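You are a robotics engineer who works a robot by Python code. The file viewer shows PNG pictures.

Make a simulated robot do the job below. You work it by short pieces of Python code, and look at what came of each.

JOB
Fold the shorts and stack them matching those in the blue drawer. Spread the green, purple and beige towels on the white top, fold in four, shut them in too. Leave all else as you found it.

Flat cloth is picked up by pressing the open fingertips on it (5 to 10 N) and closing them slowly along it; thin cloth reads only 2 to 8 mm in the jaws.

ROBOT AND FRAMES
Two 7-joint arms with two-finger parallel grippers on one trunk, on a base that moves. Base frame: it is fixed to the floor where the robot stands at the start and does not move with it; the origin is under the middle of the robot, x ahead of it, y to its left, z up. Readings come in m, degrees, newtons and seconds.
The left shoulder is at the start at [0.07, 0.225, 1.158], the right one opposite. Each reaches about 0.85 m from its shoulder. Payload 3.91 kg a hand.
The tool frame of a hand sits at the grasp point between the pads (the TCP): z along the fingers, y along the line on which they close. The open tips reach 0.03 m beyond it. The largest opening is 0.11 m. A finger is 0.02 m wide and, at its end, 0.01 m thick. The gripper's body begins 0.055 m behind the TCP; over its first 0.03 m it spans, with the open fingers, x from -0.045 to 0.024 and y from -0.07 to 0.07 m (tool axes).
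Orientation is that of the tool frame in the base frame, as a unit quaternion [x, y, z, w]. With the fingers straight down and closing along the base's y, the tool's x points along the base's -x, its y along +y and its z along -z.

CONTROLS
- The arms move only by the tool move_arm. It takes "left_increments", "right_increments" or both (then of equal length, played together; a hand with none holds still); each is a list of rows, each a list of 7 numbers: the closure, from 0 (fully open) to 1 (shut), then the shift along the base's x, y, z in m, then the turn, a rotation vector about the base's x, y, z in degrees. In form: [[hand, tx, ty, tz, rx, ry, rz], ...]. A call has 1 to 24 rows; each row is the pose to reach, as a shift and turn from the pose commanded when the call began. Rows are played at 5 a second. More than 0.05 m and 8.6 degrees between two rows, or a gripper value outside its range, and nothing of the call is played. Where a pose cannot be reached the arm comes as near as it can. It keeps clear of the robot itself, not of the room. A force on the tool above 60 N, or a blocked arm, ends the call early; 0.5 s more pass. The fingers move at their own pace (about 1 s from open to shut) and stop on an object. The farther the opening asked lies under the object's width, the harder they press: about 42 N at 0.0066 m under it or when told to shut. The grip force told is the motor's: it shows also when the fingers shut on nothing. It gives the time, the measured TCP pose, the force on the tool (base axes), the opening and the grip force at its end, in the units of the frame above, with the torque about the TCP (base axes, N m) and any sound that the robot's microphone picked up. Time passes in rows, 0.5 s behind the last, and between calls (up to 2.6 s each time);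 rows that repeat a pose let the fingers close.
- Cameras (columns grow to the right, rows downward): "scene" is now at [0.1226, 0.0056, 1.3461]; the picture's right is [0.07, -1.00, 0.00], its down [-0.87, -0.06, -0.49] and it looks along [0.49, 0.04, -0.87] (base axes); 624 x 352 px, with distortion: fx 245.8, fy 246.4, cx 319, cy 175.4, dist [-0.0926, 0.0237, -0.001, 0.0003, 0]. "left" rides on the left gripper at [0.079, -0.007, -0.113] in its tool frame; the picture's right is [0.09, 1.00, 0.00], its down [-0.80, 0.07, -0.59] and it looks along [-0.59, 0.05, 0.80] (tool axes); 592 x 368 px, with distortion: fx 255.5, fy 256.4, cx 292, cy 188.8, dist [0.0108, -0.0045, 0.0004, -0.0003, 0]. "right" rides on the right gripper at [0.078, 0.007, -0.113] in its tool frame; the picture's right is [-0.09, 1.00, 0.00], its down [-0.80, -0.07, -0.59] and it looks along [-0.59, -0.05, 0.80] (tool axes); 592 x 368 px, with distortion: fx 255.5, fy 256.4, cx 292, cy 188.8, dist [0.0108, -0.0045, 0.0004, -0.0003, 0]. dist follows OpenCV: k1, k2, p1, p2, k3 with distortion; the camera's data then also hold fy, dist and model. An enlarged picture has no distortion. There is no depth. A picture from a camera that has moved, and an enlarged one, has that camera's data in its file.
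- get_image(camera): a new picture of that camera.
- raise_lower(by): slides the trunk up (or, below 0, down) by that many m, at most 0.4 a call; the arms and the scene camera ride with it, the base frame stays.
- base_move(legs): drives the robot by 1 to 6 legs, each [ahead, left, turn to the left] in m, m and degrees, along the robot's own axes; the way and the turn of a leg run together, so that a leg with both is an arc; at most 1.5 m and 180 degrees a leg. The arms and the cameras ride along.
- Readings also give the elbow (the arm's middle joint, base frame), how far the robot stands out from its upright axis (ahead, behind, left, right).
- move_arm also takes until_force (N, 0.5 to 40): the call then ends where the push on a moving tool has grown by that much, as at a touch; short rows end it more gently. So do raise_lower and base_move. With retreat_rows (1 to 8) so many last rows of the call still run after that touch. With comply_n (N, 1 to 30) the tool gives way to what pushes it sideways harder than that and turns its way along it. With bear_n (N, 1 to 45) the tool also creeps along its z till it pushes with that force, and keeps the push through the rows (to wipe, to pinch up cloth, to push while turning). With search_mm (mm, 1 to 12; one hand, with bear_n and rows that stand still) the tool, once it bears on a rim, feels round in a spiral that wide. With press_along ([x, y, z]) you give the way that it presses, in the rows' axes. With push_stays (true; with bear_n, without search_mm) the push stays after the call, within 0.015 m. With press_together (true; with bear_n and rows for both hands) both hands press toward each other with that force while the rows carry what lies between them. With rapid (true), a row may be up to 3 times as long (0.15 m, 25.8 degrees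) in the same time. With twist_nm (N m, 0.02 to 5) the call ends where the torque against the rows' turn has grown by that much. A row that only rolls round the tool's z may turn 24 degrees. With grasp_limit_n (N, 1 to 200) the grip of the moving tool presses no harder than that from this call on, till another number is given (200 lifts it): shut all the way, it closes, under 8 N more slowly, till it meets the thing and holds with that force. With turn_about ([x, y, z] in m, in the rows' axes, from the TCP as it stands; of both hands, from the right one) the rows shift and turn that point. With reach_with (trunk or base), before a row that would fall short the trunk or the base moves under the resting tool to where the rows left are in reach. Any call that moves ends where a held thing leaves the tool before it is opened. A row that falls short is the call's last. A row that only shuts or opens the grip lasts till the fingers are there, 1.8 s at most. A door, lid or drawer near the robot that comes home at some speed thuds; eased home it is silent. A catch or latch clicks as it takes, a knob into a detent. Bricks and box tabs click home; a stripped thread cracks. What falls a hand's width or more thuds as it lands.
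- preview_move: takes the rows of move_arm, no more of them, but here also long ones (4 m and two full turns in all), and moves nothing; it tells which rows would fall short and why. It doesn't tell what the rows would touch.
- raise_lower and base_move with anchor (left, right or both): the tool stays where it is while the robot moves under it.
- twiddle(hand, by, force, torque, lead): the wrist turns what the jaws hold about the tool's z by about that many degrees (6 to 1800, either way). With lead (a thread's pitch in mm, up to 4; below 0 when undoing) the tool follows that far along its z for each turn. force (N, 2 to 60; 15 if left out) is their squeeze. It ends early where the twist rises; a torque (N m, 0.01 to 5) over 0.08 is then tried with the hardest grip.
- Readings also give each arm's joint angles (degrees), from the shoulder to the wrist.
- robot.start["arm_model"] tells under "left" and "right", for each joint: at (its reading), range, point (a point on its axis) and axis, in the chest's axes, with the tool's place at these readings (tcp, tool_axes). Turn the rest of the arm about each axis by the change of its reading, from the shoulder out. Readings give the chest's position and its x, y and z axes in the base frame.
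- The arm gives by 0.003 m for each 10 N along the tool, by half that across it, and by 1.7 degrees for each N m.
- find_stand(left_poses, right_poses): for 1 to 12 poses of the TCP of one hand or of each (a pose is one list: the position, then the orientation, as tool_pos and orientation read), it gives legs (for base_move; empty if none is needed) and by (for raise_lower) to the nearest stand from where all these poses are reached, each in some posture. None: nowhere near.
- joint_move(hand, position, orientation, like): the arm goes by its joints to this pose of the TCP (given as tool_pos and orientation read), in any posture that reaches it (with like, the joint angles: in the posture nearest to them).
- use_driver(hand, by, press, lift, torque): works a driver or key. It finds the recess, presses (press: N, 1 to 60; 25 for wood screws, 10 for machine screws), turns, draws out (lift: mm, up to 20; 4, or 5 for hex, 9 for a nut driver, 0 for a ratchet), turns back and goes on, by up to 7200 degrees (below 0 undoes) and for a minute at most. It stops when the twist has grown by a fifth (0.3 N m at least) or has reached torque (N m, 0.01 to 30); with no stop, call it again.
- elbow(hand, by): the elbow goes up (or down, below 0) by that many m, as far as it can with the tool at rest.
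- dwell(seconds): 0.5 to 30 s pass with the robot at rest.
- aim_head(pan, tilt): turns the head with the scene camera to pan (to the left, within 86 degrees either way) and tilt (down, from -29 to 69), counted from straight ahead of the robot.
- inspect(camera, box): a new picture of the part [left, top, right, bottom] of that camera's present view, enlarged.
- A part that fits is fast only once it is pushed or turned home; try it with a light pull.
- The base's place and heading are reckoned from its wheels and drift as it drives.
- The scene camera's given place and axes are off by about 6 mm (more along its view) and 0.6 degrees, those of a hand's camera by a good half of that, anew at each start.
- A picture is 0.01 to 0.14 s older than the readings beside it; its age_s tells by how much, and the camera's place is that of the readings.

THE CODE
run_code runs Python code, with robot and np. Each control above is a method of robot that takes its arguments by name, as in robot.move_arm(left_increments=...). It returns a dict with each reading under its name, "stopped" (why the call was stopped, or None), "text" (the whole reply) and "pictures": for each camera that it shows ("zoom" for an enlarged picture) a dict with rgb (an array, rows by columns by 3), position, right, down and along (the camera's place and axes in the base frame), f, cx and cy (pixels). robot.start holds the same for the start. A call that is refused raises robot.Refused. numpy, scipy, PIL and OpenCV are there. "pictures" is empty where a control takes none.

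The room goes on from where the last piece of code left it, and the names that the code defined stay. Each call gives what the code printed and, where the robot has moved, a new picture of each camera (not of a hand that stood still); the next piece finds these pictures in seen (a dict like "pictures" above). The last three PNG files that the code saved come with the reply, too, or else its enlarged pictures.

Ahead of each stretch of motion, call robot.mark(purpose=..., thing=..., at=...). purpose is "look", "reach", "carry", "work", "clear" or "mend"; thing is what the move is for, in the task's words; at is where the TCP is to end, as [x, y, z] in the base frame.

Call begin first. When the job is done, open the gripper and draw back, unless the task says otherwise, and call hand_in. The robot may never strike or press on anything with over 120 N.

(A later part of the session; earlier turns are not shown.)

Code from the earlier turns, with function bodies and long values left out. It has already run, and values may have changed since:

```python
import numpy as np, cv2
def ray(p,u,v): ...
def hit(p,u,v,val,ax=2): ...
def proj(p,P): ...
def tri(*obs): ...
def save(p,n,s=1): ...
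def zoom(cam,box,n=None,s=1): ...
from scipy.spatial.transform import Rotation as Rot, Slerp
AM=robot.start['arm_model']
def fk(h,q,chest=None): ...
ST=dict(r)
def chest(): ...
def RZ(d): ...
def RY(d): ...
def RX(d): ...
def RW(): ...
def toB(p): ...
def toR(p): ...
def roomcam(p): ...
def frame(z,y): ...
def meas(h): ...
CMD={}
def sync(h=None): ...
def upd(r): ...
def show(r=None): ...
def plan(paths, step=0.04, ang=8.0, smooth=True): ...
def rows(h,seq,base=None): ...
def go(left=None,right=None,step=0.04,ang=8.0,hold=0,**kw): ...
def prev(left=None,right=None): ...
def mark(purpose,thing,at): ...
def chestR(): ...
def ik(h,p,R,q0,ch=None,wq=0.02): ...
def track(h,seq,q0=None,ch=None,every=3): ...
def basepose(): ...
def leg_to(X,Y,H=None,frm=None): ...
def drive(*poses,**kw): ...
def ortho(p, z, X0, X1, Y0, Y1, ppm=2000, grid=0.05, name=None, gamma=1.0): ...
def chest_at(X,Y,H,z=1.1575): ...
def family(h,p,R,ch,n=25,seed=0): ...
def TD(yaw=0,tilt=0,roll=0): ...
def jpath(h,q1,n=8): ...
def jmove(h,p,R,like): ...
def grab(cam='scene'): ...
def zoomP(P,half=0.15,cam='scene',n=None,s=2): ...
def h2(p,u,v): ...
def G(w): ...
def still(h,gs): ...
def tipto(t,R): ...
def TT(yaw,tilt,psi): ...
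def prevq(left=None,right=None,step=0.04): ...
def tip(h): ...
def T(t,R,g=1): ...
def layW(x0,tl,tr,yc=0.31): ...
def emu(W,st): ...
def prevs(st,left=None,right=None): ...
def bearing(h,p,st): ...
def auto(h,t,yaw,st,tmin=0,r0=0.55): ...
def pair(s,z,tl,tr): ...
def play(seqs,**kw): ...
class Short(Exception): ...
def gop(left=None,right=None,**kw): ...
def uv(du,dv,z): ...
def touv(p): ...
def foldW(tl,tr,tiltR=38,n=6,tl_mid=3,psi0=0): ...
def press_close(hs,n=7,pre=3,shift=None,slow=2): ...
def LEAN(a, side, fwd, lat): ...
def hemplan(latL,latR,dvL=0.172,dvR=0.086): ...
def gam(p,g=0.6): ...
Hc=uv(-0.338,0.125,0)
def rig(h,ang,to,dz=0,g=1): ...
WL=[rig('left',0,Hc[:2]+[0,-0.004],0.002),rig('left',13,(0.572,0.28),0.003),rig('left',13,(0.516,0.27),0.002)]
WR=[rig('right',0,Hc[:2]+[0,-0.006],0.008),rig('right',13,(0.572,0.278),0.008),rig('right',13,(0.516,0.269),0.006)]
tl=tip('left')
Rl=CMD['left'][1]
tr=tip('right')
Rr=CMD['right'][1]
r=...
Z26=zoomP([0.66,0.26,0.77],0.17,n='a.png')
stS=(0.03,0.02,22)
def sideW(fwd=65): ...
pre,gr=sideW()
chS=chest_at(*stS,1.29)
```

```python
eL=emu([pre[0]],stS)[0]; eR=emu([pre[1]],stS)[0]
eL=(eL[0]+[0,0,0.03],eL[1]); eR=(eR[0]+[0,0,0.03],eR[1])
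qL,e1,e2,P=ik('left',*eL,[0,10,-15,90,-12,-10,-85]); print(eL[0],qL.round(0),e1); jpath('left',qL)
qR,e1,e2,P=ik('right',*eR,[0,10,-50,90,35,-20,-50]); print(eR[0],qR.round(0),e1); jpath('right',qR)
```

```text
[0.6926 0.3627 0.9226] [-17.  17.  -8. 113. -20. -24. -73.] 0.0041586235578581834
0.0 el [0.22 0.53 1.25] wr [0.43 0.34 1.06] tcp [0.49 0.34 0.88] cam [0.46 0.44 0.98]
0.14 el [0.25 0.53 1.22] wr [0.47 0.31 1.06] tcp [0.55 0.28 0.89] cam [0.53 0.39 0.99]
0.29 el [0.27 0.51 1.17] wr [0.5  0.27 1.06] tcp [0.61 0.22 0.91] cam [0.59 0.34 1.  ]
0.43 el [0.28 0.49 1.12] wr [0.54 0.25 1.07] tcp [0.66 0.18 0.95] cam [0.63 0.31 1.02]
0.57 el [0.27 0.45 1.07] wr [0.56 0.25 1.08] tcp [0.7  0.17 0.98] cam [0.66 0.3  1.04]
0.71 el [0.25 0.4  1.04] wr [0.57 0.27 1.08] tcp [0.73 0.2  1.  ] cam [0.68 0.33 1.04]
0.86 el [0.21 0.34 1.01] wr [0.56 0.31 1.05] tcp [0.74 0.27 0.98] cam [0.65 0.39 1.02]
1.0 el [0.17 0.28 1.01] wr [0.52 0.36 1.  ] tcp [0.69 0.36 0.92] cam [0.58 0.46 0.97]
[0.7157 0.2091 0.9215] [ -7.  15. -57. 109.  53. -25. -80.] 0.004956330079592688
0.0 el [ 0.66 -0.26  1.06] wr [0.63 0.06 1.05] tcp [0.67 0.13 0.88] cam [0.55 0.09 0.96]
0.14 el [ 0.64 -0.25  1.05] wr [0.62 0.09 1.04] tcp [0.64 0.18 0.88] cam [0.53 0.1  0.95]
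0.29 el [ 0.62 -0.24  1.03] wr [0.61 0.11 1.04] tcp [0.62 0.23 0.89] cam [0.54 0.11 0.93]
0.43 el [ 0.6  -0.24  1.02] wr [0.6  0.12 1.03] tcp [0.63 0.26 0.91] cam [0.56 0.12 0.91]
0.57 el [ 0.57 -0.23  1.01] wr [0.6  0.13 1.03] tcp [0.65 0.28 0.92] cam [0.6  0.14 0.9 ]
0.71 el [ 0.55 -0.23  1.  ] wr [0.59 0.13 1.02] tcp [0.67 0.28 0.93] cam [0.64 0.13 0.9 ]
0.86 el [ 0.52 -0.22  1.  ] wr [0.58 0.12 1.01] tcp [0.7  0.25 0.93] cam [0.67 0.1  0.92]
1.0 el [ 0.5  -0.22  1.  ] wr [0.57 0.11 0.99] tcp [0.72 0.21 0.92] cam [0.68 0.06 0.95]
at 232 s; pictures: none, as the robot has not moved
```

```python
mark('reach','shorts',gr[0][0])
WL=[(eL[0]+[0,0,-0.02],eL[1],G(0.05))]; WR=[(eR[0]+[0,0,-0.02],eR[1],G(0.05))]
s=plan({'left':WL,'right':WR})
for h in s: track(h,s[h],every=4)
r=gop(left=WL,right=WR,step=0.04); show(r)
```

```text
0 [0.51 0.34 0.88] [  75.   73. -119.  133.  -31.  -37.    7.] err 0.1 0.1 el [0.22 0.53 1.25]
4 [0.56 0.34 0.89] [  72.   71. -120.  129.  -12.  -37.   -4.] err 0.1 0.1 el [0.22 0.53 1.25]
8 [0.61 0.35 0.89] [  69.   67. -121.  124.    7.  -34.  -13.] err 0.1 0.1 el [0.24 0.53 1.23]
12 [0.66 0.36 0.9 ] [  65.   61. -121.  116.   23.  -30.  -19.] err 0.1 0.1 el [0.27 0.53 1.21]
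15 [0.69 0.36 0.9 ] [  62.   55. -119.  109.   34.  -26.  -21.] err 0.1 0.0 el [0.29 0.52 1.19]
0 [0.67 0.13 0.88] [ 21.  35. -52. 118. -72. -64. 156.] err 0.1 0.1 el [ 0.66 -0.24  1.06]
4 [0.68 0.15 0.88] [ 29.  26. -63. 112. -83. -81. 146.] err 0.0 0.0 el [ 0.67 -0.18  1.05]
8 [0.7  0.17 0.89] [ 42.  22. -81. 107. -84. -91. 135.] err 0.2 0.1 el [ 0.71 -0.14  1.08]
12 [0.71 0.19 0.9 ] [  60.   15. -106.  103.  -84.  -93.  130.] err 0.3 0.2 el [ 0.74 -0.08  1.14]
15 [0.72 0.21 0.9 ] [  73.    4. -126.  100.  -84.  -90.  129.] err 0.3 0.2 el [ 0.74 -0.02  1.19]
  > left joints allow a turn about the tool's z of: [160.0, -210.0]
  > right joints allow a turn about the tool's z of: [120.0, -300.0]
left p [0.6917 0.3622 0.9001] z [ 0.9   0.03 -0.43] y [0.42 0.06 0.9 ] F [3.6, 2.3, -0.2] w 0.0505 gf 0.0 q [61.4, 54.9, -120.0, 109.3, 34.3, -26.6, -21.5] el [0.29 0.52 1.19]
right p [0.7158 0.2091 0.9013] z [ 0.76  0.53 -0.39] y [-0.42 -0.06 -0.9 ] F [0.4, 1.3, 3.0] w 0.05 gf 0.0 q [75.2, 6.2, -127.4, 103.6, -70.0, -90.4, 116.6] el [ 0.75 -0.03  1.2 ]
t 236.2 base [0.3237 0.0078] 29.6 chest z 1.2902 [0.54, 0.26, 0.54, 0.31]
at 236 s; pictures: scene, right, left
```

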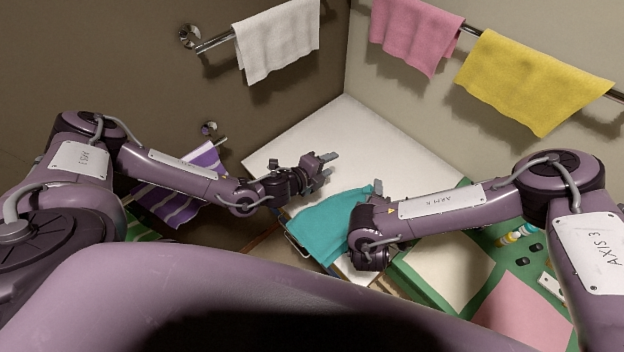

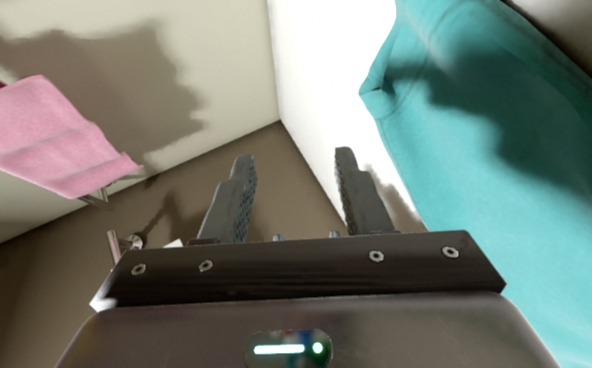

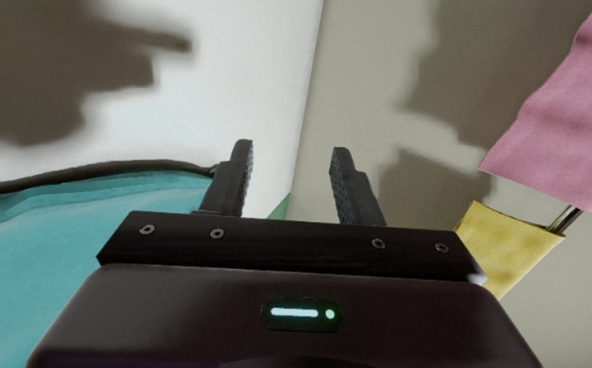

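```python
r=upd(robot.elbow(hand='left',by=-0.175)); sync('left'); show(r)
if toR(ST['left_elbow'])[1]<0.42:
    r=drive(stS); show(r)
    tR=T([0.45,0.16,0.86],pre[1][1])
    qR,e1,e2,P=ik('right',tR[0],tR[1],[0,10,-50,90,35,-20,-50]); print(qR.round(0),e1); jpath('right',qR)
```

```text
left p [0.691  0.3632 0.8997] z [ 0.9   0.03 -0.43] y [0.42 0.06 0.9 ] F [2.5, 1.5, -0.3] w 0.0505 gf 0.0 q [-15.6, 25.6, -15.9, 110.5, -12.2, -19.8, -67.7] el [0.16 0.32 1.02]
right p [0.7162 0.2097 0.9006] z [ 0.76  0.52 -0.39] y [-0.42 -0.06 -0.9 ] F [1.9, 1.5, 4.4] w 0.05 gf 0.0 q [75.4, 5.9, -127.6, 103.3, -69.8, -90.0, 116.8] el [ 0.75 -0.02  1.2 ]
t 239.1 base [0.3237 0.0078] 29.6 chest z 1.2901 [0.54, 0.26, 0.42, 0.31]
left p [0.4396 0.3212 0.9006] z [ 0.9  -0.09 -0.43] y [ 0.43 -0.    0.9 ] F [2.9, 1.7, -1.4] w 0.0505 gf 0.0 q [-15.1, 25.4, -16.2, 110.1, -12.1, -19.9, -67.7] el [-0.09  0.35  1.02]
right p [0.443  0.166  0.9018] z [ 0.82  0.41 -0.39] y [-0.43  0.   -0.9 ] F [0.7, 0.2, 4.0] w 0.05 gf 0.1 q [75.9, 5.5, -128.3, 103.2, -69.5, -89.4, 117.3] el [ 0.45 -0.07  1.2 ]
t 241.0 base [0.0235 0.017 ] 21.8 chest z 1.2901 [0.54, 0.26, 0.42, 0.3]
[-10.  17. -58. 103.  51. -19. -73.] 0.003718073742429099
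0.0 el [ 0.44 -0.07  1.21] wr [0.28 0.09 0.98] tcp [0.44 0.16 0.9 ] cam [0.38 0.03 0.93]
0.14 el [ 0.42 -0.08  1.15] wr [0.22 0.12 0.97] tcp [0.34 0.19 0.85] cam [0.3  0.06 0.9 ]
0.29 el [ 0.39 -0.1   1.1 ] wr [0.18 0.15 0.99] tcp [0.25 0.24 0.83] cam [0.25 0.1  0.9 ]
0.43 el [ 0.36 -0.13  1.06] wr [0.18 0.18 1.01] tcp [0.2  0.29 0.86] cam [0.23 0.15 0.9 ]
0.57 el [ 0.31 -0.15  1.03] wr [0.19 0.19 1.02] tcp [0.21 0.33 0.89] cam [0.24 0.18 0.9 ]
0.71 el [ 0.26 -0.18  1.01] wr [0.23 0.17 1.01] tcp [0.28 0.33 0.91] cam [0.29 0.18 0.9 ]
0.86 el [ 0.21 -0.22  1.  ] wr [0.26 0.13 0.98] tcp [0.36 0.27 0.9 ] cam [0.35 0.12 0.89]
1.0 el [ 0.16 -0.25  1.  ] wr [0.27 0.07 0.94] tcp [0.43 0.15 0.87] cam [0.37 0.01 0.9 ]
at 241 s; pictures: scene, right, left
```

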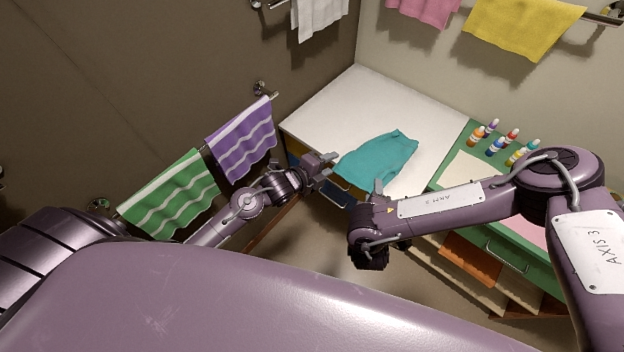

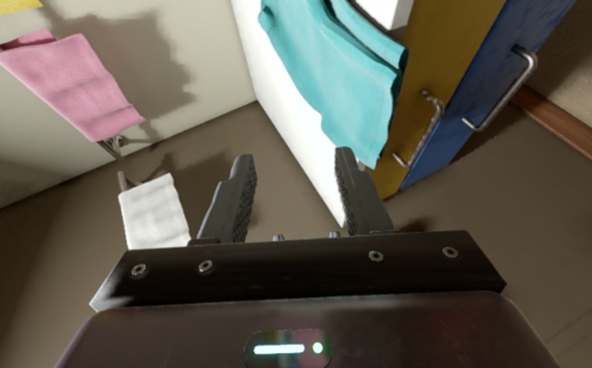

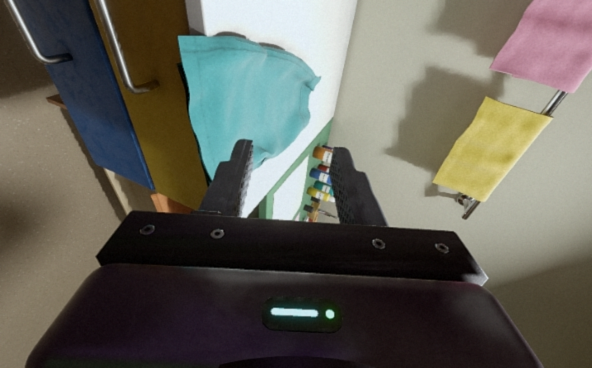

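```python
ZL27=roomcam(zoom('left',[140,20,330,215],'a.png',2)); ZR27=roomcam(zoom('right',[290,0,440,190],'b.png',2))
PL27=grab('left');PR27=grab('right');S27=grab()
print('top outer',tri((PL27,178,37),(PR27,374,168)))
print('top inner',tri((PL27,205,180),(PR27,402,73)), 'bot inner',tri((PL27,207,189),(PR27,410,55)))
def foldEdge(dyL=0.318,dyR=0.212,latR=25):
    FL=[];FR=[]
    for X,z,fw in ((0.53,0.772,65),(0.45,0.845,50),(0.47,0.868,35),(0.52,0.875,20),(0.575,0.845,10),(0.612,0.79,5)):
        FL.append(T([X,dyL,z],LEAN(0,1,fw,-5))); FR.append(T([X,dyR,z],LEAN(0,-1,fw,latR)))
    return FL,FR
FL,FR=foldEdge()
AL=[T([0.50,0.318,0.775],gr[0][1],G(0.05)),gr[0]]; AR=[T([0.50,0.195,0.775],gr[1][1],G(0.05)),gr[1]]
print(prevq(left=AL+FL,right=AR+FR))
s=plan({'left':AL+FL,'right':AR+FR})
for h in s: track(h,s[h],every=3)
```

```text
top outer (array([0.5135, 0.3552, 0.7569]), [0.0028946026351239543, 0.0028946026351239443])
top inner (array([0.5158, 0.2051, 0.7584]), [0.001052320064935594, 0.001052320064935535]) bot inner (array([0.5165, 0.189 , 0.7568]), [0.0021166846253640884, 0.00211668462536415])
right hand would fall short: row 3, 4, 5 (row 3: joint 3 at its end (1 is at the shoulder); short by 0.039 m and 0.0 degrees; another posture of the arm reaches the last pose; with reach_with the robot looks for a place from which the rows are in reach)
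0 [0.45 0.32 0.86] [-12.  23. -18. 102. -11. -16. -70.] err 0.1 0.0 el [-0.07  0.34  1.01]
3 [0.5  0.32 0.78] [  1.  15. -23.  75.  -9.  -4. -76.] err 0.2 0.0 el [-0.    0.33  1.  ]
6 [0.44 0.32 0.85] [-10.  23. -18. 102. -17. -29. -66.] err 0.2 0.1 el [-0.06  0.35  1.01]
9 [0.47 0.32 0.89] [  7.  11.  -8. 100. -56. -63. -44.] err 0.4 0.4 el [0.04 0.33 1.  ]
12 [0.56 0.32 0.88] [ 37.  -3.  -6.  57. -57. -79. -48.] err 0.5 0.1 el [0.19 0.31 1.06]
14 [0.61 0.32 0.82] [ 56.  -8. -12.  16. -26. -64. -74.] err 3.1 1.0 el [0.26 0.31 1.14]
0 [0.45 0.17 0.87] [  78.   -4. -139.   96.  -60.  -83.  120.] err 0.4 0.2 el [ 0.43 -0.03  1.22]
3 [0.5  0.19 0.78] [  68.   -0. -147.   75.    2.  -72.   65.] err 2.6 3.0 el [ 0.42 -0.05  1.16]
6 [0.45 0.2  0.85] [  74.   12. -135.   98.    5.  -73.   53.] err 0.2 0.1 el [ 0.45 -0.1   1.19]
9 [0.47 0.2  0.89] [  66.   30. -102.  105.  -32.  -52.   61.] err 0.3 0.3 el [ 0.45 -0.2   1.18]
12 [0.56 0.2  0.88] [ 68.  28. -92.  80. -45. -17.  61.] err 0.2 0.1 el [ 0.45 -0.18  1.19]
14 [0.61 0.2  0.82] [ 65.  18. -94.  53. -44.  -1.  52.] err 0.4 0.2 el [ 0.44 -0.13  1.17]
at 241 s; pictures: scene, a.png, b.png
```

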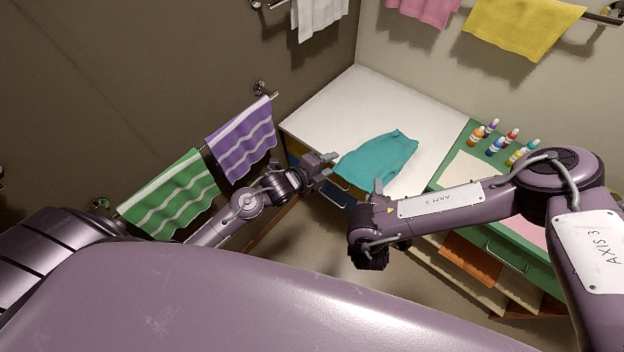

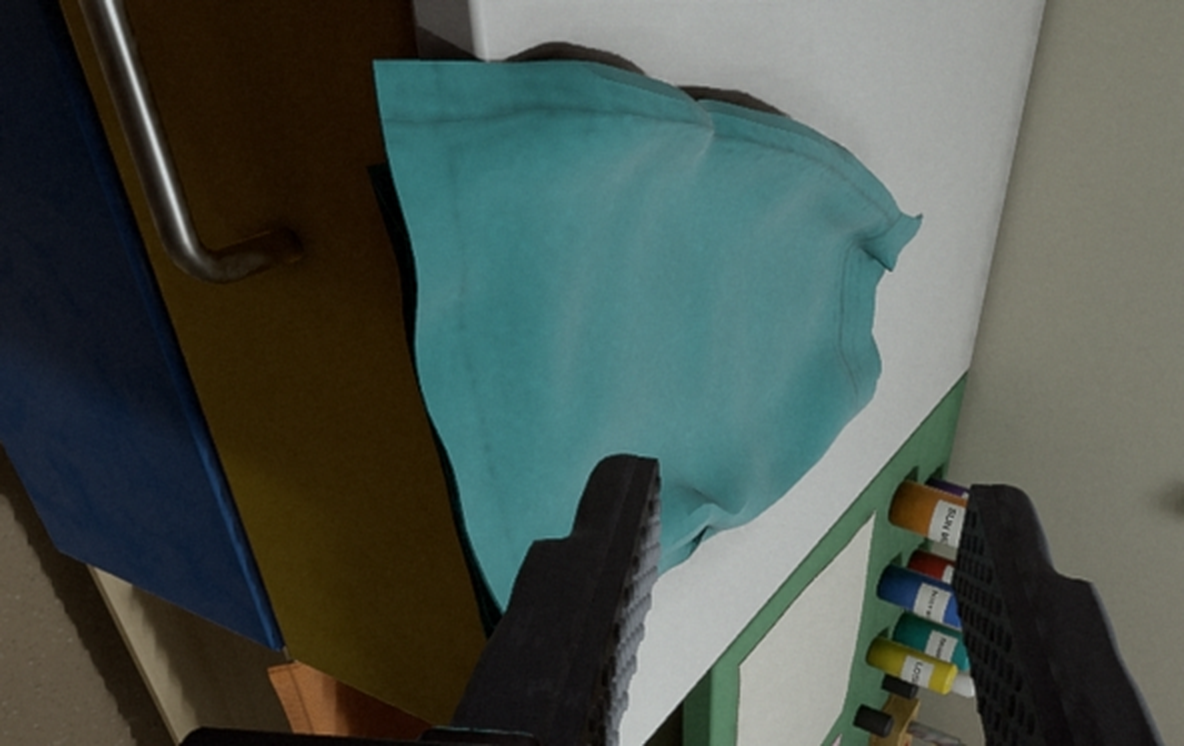

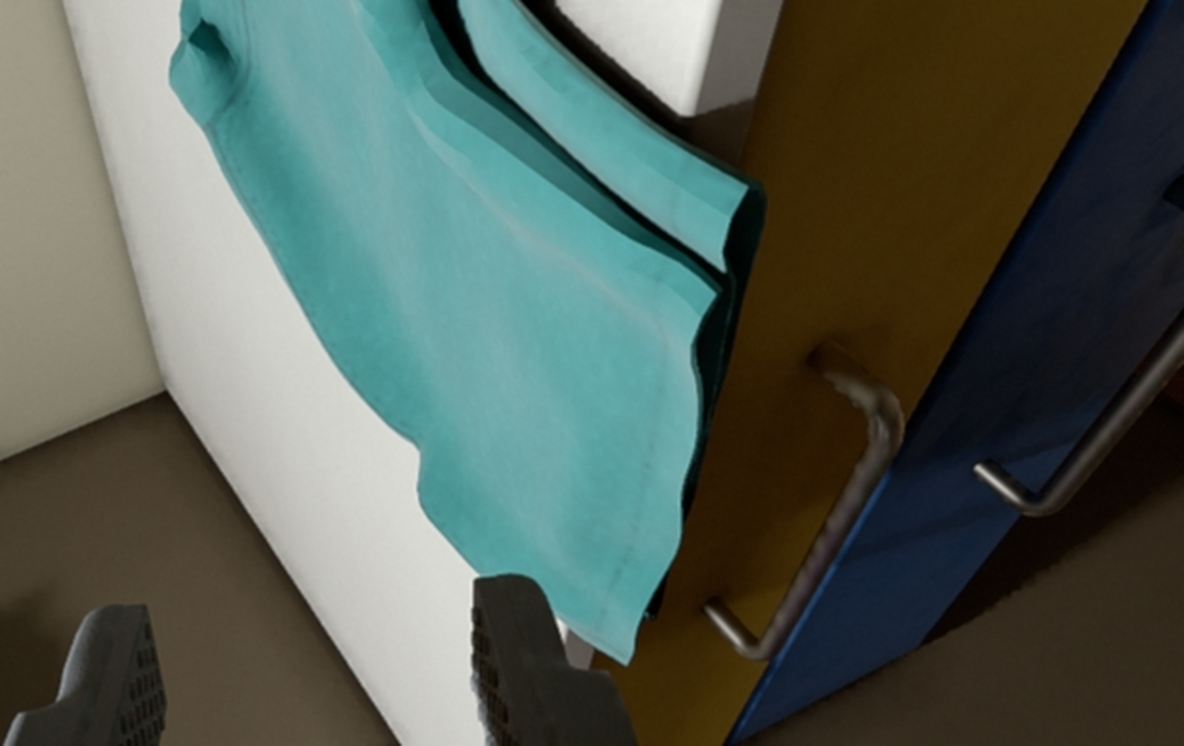

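```python
def nullwalk(h,p,R,q0,sgn,n=60,ds=6):
    ch=chestR(); q=np.array(q0,float); out=[]; prevn=None
    def J(q):
        P0,R0=fk(h,q,ch); Jm=np.zeros((6,7))
        for i in range(7):
            d=q.copy(); d[i]+=0.01; P1,R1=fk(h,d,ch)
            Jm[:3,i]=(P1[-1]-P0[-1])*100/0.01; Jm[3:,i]=np.degrees(Rot.from_matrix(R1@R0.T).as_rotvec())/0.01
        return Jm
    rg=np.array(AM[h]['range'])
    for k in range(n):
        nv=np.linalg.svd(J(q))[2][-1]
        if prevn is None: nv=nv*np.sign(nv[4])*sgn
        elif nv@prevn<0: nv=-nv
        prevn=nv; qn=q+ds*nv
        if (qn<rg[:,0]).any() or (qn>rg[:,1]).any(): break
        q,e,ea,P=ik(h,p,R,qn,ch,0.05); out.append((q,P[3]))
    return out
for sg in (1,-1):
    o=nullwalk('right',*CMD['right'],ST['right_joint angles'],sg)
    print(sg)
    for q,e in o[::4]: print(q.round(0),e.round(2))
```

```text
1
[  77.    5. -130.  104.  -65.  -88.  114.] [ 0.44 -0.07  1.21]
[  80.    7. -132.  106.  -47.  -88.   99.] [ 0.45 -0.08  1.23]
[  82.    8. -136.  108.  -29.  -88.   84.] [ 0.45 -0.08  1.24]
[  83.    9. -141.  109.  -10.  -88.   69.] [ 0.46 -0.08  1.24]
[  84.    8. -145.  109.    9.  -88.   55.] [ 0.46 -0.08  1.24]
-1
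[  76.    4. -128.  102.  -73.  -88.  122.] [ 0.44 -0.06  1.21]
at 241 s; pictures: none, as the robot has not moved
```

```python
def edgeplan(fw,latL=-5,latR=25,yL=0.318,yR=0.213):
    RL_=LEAN(0,1,fw,latL); RR_=LEAN(0,-1,fw,latR); g=G(0.07)
    tL=np.array([0.540,yL,0.762]); tR=np.array([0.538,yR,0.763])
    AL=[T(tL-0.05*RL_[:,2],RL_,g),T(tL,RL_,g)]; AR=[T(tR-0.05*RR_[:,2],RR_,g),T(tR,RR_,g)]
    FL=[];FR=[]
    for X,z,f in ((0.53,0.775,fw),(0.45,0.845,38),(0.465,0.868,30),(0.515,0.875,20),(0.565,0.845,12),(0.60,0.79,10)):
        FL.append(T([X,yL,z],LEAN(0,1,f,latL))); FR.append(T([X,yR,z],LEAN(0,-1,f,latR)))
    return AL,AR,FL,FR
for fw in (50,42):
    AL,AR,FL,FR=edgeplan(fw); print(fw,prevq(left=AL+FL,right=AR+FR))
```

```text
50 every row is in reach
42 every row is in reach
at 241 s; pictures: scene
```

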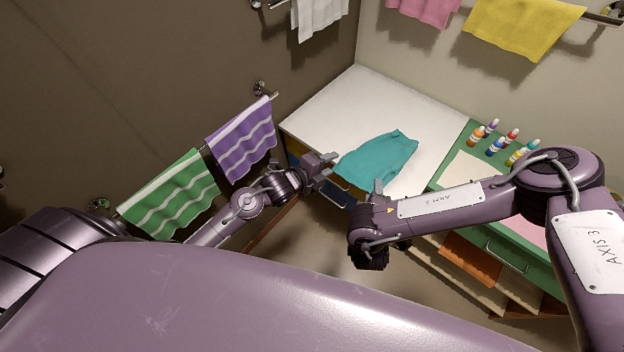

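```python
print(hit(ZL27,482/2,40/2,0.76),hit(ZR27,690/2,110/2,0.76),hit(ZR27,712/2,10/2,0.76))
AL,AR,FL,FR=edgeplan(50)
mark('reach','shorts',AL[-1][0])
r=gop(left=AL,right=AR,step=[0.035,0.015]); show(r)
save(grab('left'),'a.png',2); save(grab('right'),'b.png',2)
```

```text
[0.5487 0.356  0.76  ] [0.54  0.177 0.76 ] [0.5406 0.1581 0.76  ]
  > left joints allow a turn about the tool's z of: [190.0, -80.0]
  > right joints allow a turn about the tool's z of: [240.0, -250.0]
left p [0.5189 0.3197 0.7806] z [ 0.77 -0.08 -0.64] y [0.64 0.   0.77] F [2.7, 1.0, 0.2] w 0.0695 gf 0.0 q [5.7, 15.2, -24.6, 78.5, -14.4, -24.4, -69.7] el [0.03 0.34 1.  ]
right p [0.5185 0.2004 0.7802] z [ 0.69  0.42 -0.58] y [-0.65  0.   -0.76] F [1.5, 0.5, 3.1] w 0.0701 gf 0.0 q [74.6, 4.4, -144.2, 80.6, -3.7, -56.8, 72.4] el [ 0.44 -0.07  1.2 ]
t 243.0 base [0.0236 0.0169] 21.8 chest z 1.2903 [0.62, 0.26, 0.37, 0.31]
at 243 s; pictures: scene, right, left, a.png, b.png
```

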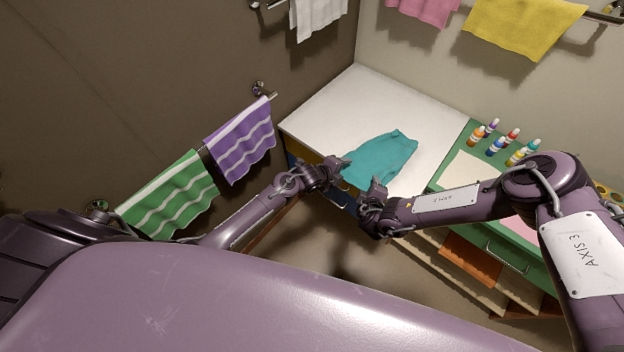

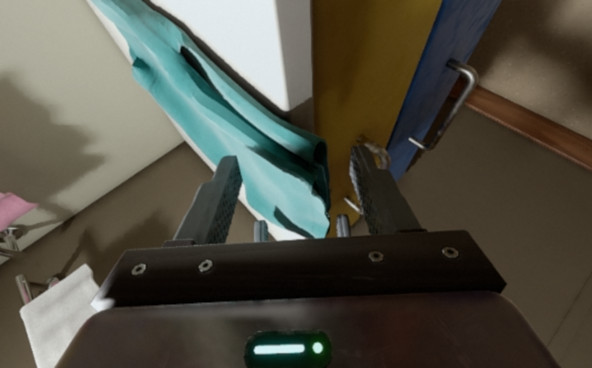

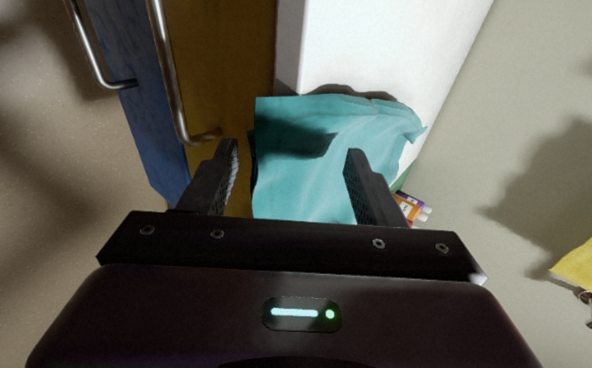

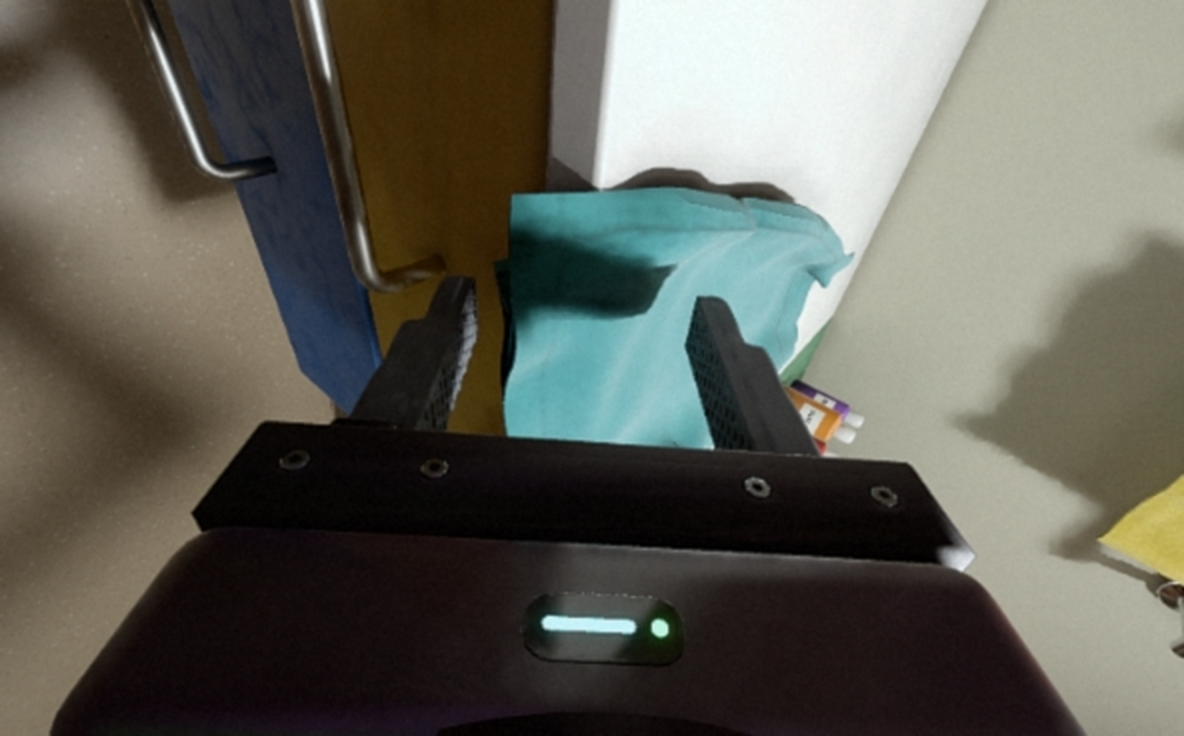

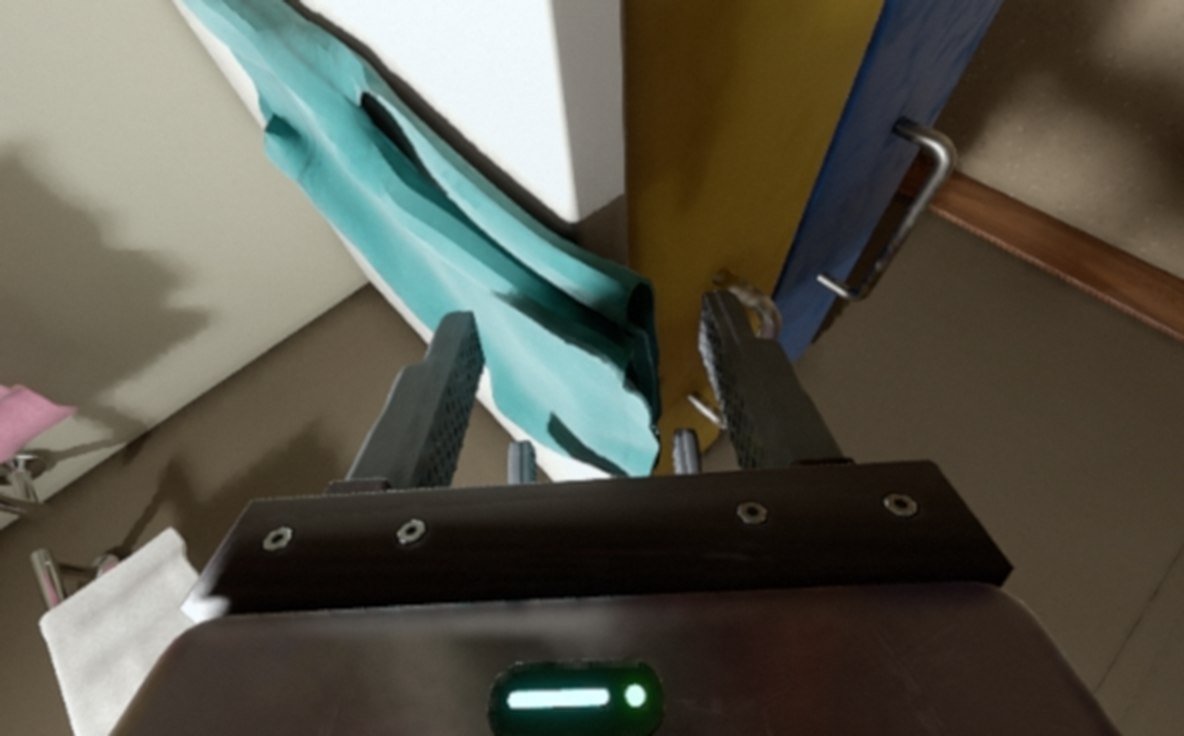

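```python
pR,RR_=CMD['right']; pL,RL_=CMD['left']
seq={'left':[(pL,RL_,g) for g in (G(0.06),G(0.035),1,1,1)],'right':[(pR+[-0.001,0.009,0],RR_,g) for g in (G(0.06),G(0.035),1,1,1)]}
r=play(seq); show(r)
mark('work','shorts',[0.60,0.27,0.82])
AL,AR,FL,FR=edgeplan(50,yR=0.222)
r=gop(left=FL[:2],right=FR[:2],step=[0.01,0.018]); show(r)
save(grab('left'),'a.png',2); save(grab('right'),'b.png',2)
Z28=zoomP([0.60,0.26,0.78],0.17,n='c.png')
```

```text
> left joints allow a turn about the tool's z of: [190.0, -80.0]
  > right joints allow a turn about the tool's z of: [240.0, -250.0]
left p [0.5184 0.3199 0.7826] z [ 0.77 -0.09 -0.64] y [0.64 0.   0.77] F [2.6, 1.6, 3.7] w 0.0072 gf 7.1 q [5.8, 15.3, -24.4, 78.6, -14.9, -24.5, -69.3] el [0.03 0.34 1.  ]
right p [0.5194 0.2097 0.7837] z [ 0.7   0.43 -0.57] y [-0.63  0.01 -0.78] F [2.1, 0.1, 11.2] w 0.0045 gf 42.5 q [73.6, 4.2, -142.7, 79.2, -2.6, -57.2, 69.9] el [ 0.44 -0.07  1.19]
t 249.3 base [0.0236 0.0169] 21.8 chest z 1.2903 [0.6, 0.26, 0.37, 0.31]
  > left joints allow a turn about the tool's z of: [160.0, -80.0]
  > right joints allow a turn about the tool's z of: [250.0, -290.0]
left p [0.4336 0.3202 0.8674] z [ 0.61 -0.08 -0.78] y [0.79 0.   0.62] F [4.4, 1.1, 0.4] w 0.0043 gf 42.2 q [-4.6, 21.1, -13.0, 107.5, -38.3, -49.9, -50.9] el [-0.03  0.35  1.01]
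right p [0.4345 0.2092 0.8653] z [ 0.56  0.43 -0.71] y [-0.79  0.   -0.61] F [2.9, 1.0, 3.5] w 0.0043 gf 41.9 q [72.4, 19.8, -117.9, 104.3, -24.5, -61.5, 69.1] el [ 0.46 -0.14  1.19]
t 252.1 base [0.0236 0.0169] 21.8 chest z 1.2901 [0.52, 0.26, 0.4, 0.38]
at 252 s; pictures: scene, right, left, a.png, b.png, c.png
```

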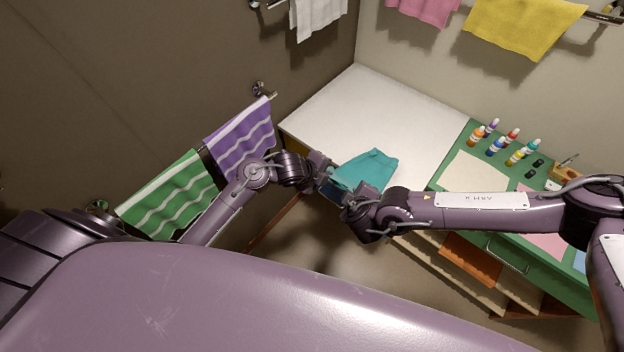

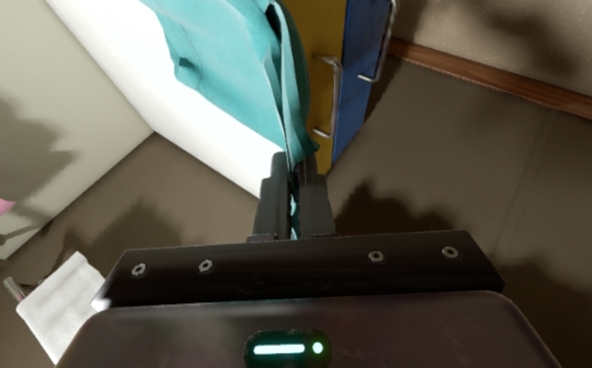

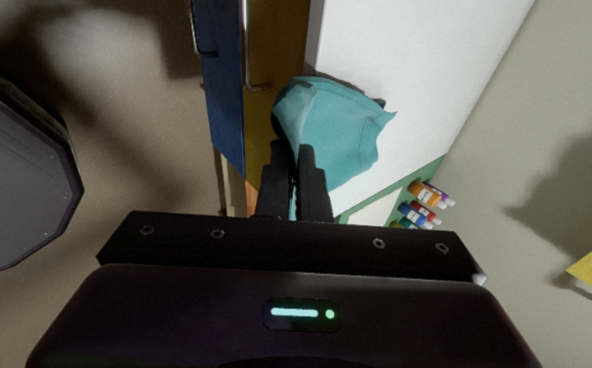

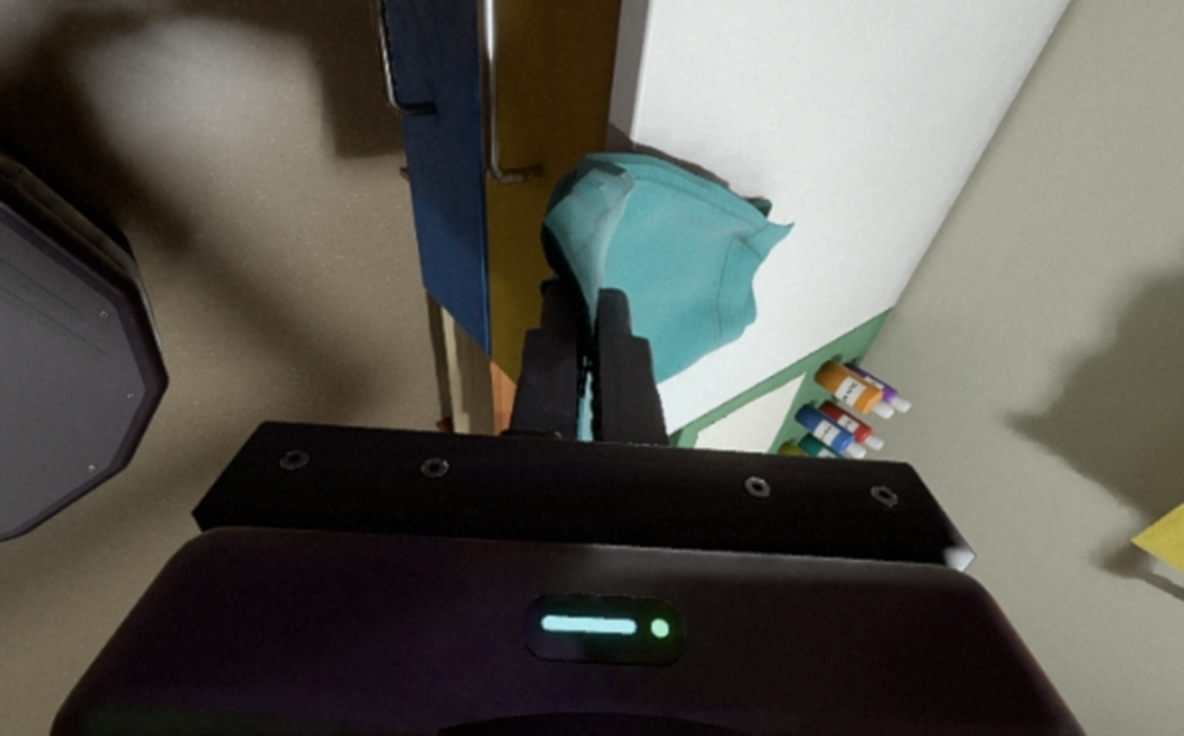

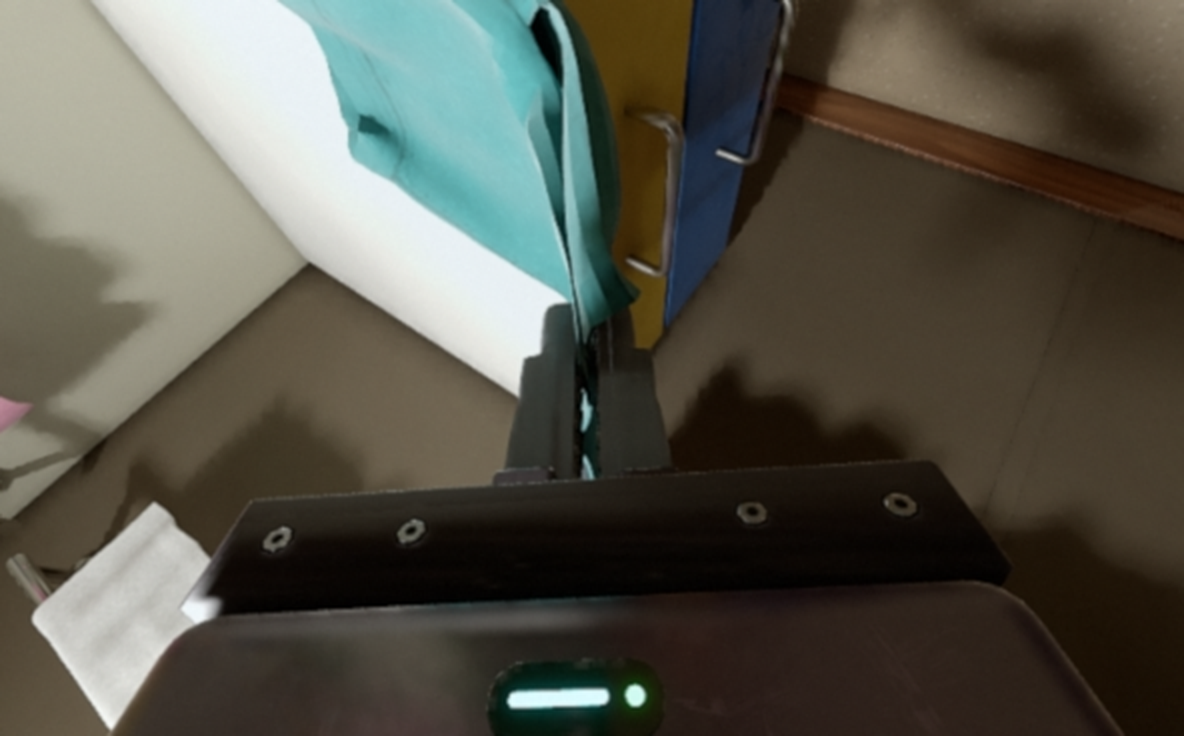

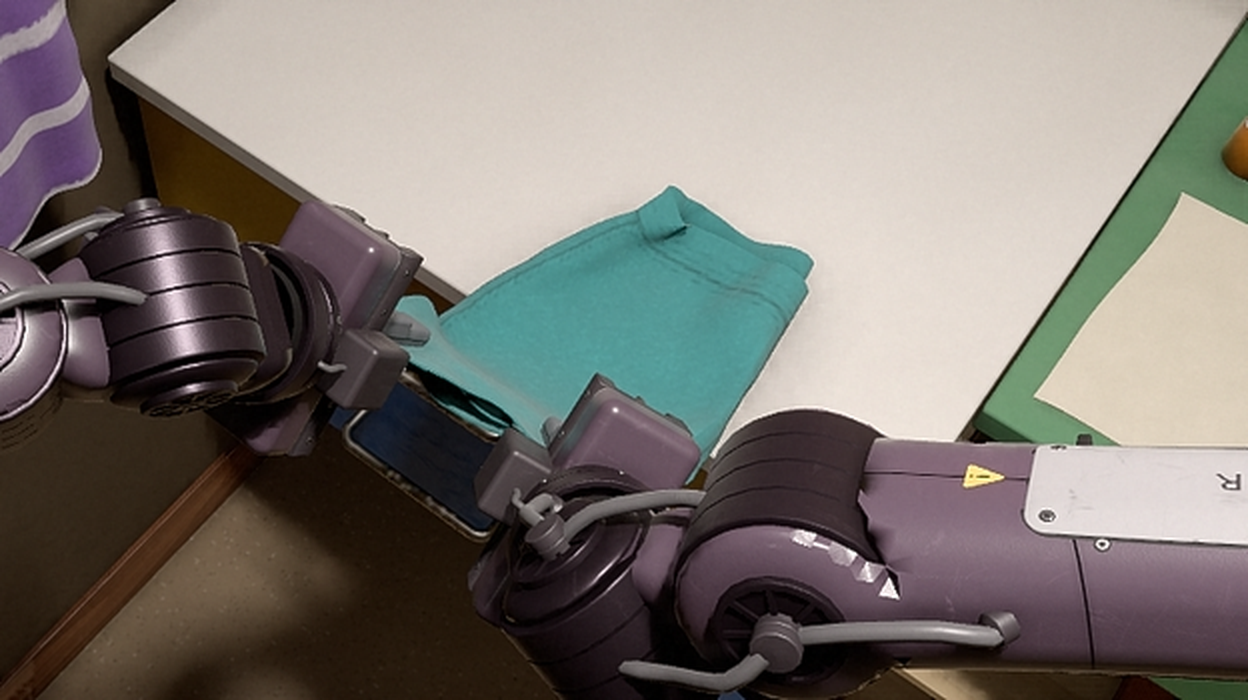

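```python
print(hit(Z28,668/2,187/2,0.768),hit(Z28,812/2,260/2,0.77),hit(Z28,745/2,232/2,0.765))
print('edge',hit(Z28,110/2,62/2,0.76),hit(Z28,420/2,265/2,0.76),hit(Z28,975/2,412/2,0.76))
PL28=grab('left'); print(hit(PL28,640/2,50/2,0.76),hit(PL28,632/2,140/2,0.76), 'waist',hit(PL28,794/2,225/2,0.768),hit(PL28,755/2,320/2,0.77))
```

```text
[0.6964 0.2895 0.768 ] [0.7032 0.1897 0.77  ] [0.6993 0.2336 0.765 ]
edge [0.5506 0.6461 0.76  ] [0.5523 0.3772 0.76  ] [0.6762 0.063  0.76  ]
[0.5414 0.3703 0.76  ] [0.5443 0.3337 0.76  ] waist [0.7125 0.2586 0.768 ] [0.7043 0.1784 0.77  ]
at 252 s; pictures: none, as the robot has not moved
```

```python
FL=[];FR=[]
for X,z,f in ((0.432,0.845,38),(0.462,0.868,30),(0.505,0.874,20),(0.555,0.845,12),(0.592,0.797,8)):
    FL.append(T([X,0.318,z],LEAN(0,1,f,-5))); FR.append(T([X,0.222,z],LEAN(0,-1,f,25)))
r=gop(left=FL,right=FR,step=[0.012,0.018,0.018,0.018,0.015]); show(r)
save(grab('left'),'a.png',2); save(grab('right'),'b.png',2)
Z28=zoomP([0.60,0.26,0.78],0.14,n='c.png')
```

```text
> left joints allow a turn about the tool's z of: [150.0, -130.0]
  > right joints allow a turn about the tool's z of: [200.0, -260.0]
left p [0.5906 0.32   0.8256] z [ 0.14 -0.09 -0.99] y [0.99 0.   0.14] F [0.3, -0.8, 1.5] w 0.0042 gf 42.0 q [45.9, -2.2, -15.8, 36.1, -45.7, -67.1, -54.3] el [0.23 0.32 1.1 ]
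right p [0.589  0.209  0.8228] z [ 0.13  0.42 -0.9 ] y [-0.99 -0.   -0.14] F [2.7, -0.3, 4.8] w 0.0043 gf 41.9 q [68.1, 20.8, -99.0, 65.2, -39.9, -7.0, 59.1] el [ 0.45 -0.15  1.18]
t 255.7 base [0.0236 0.0169] 21.8 chest z 1.2894 [0.69, 0.26, 0.28, 0.39]
at 256 s; pictures: scene, right, left, a.png, b.png, c.png
```

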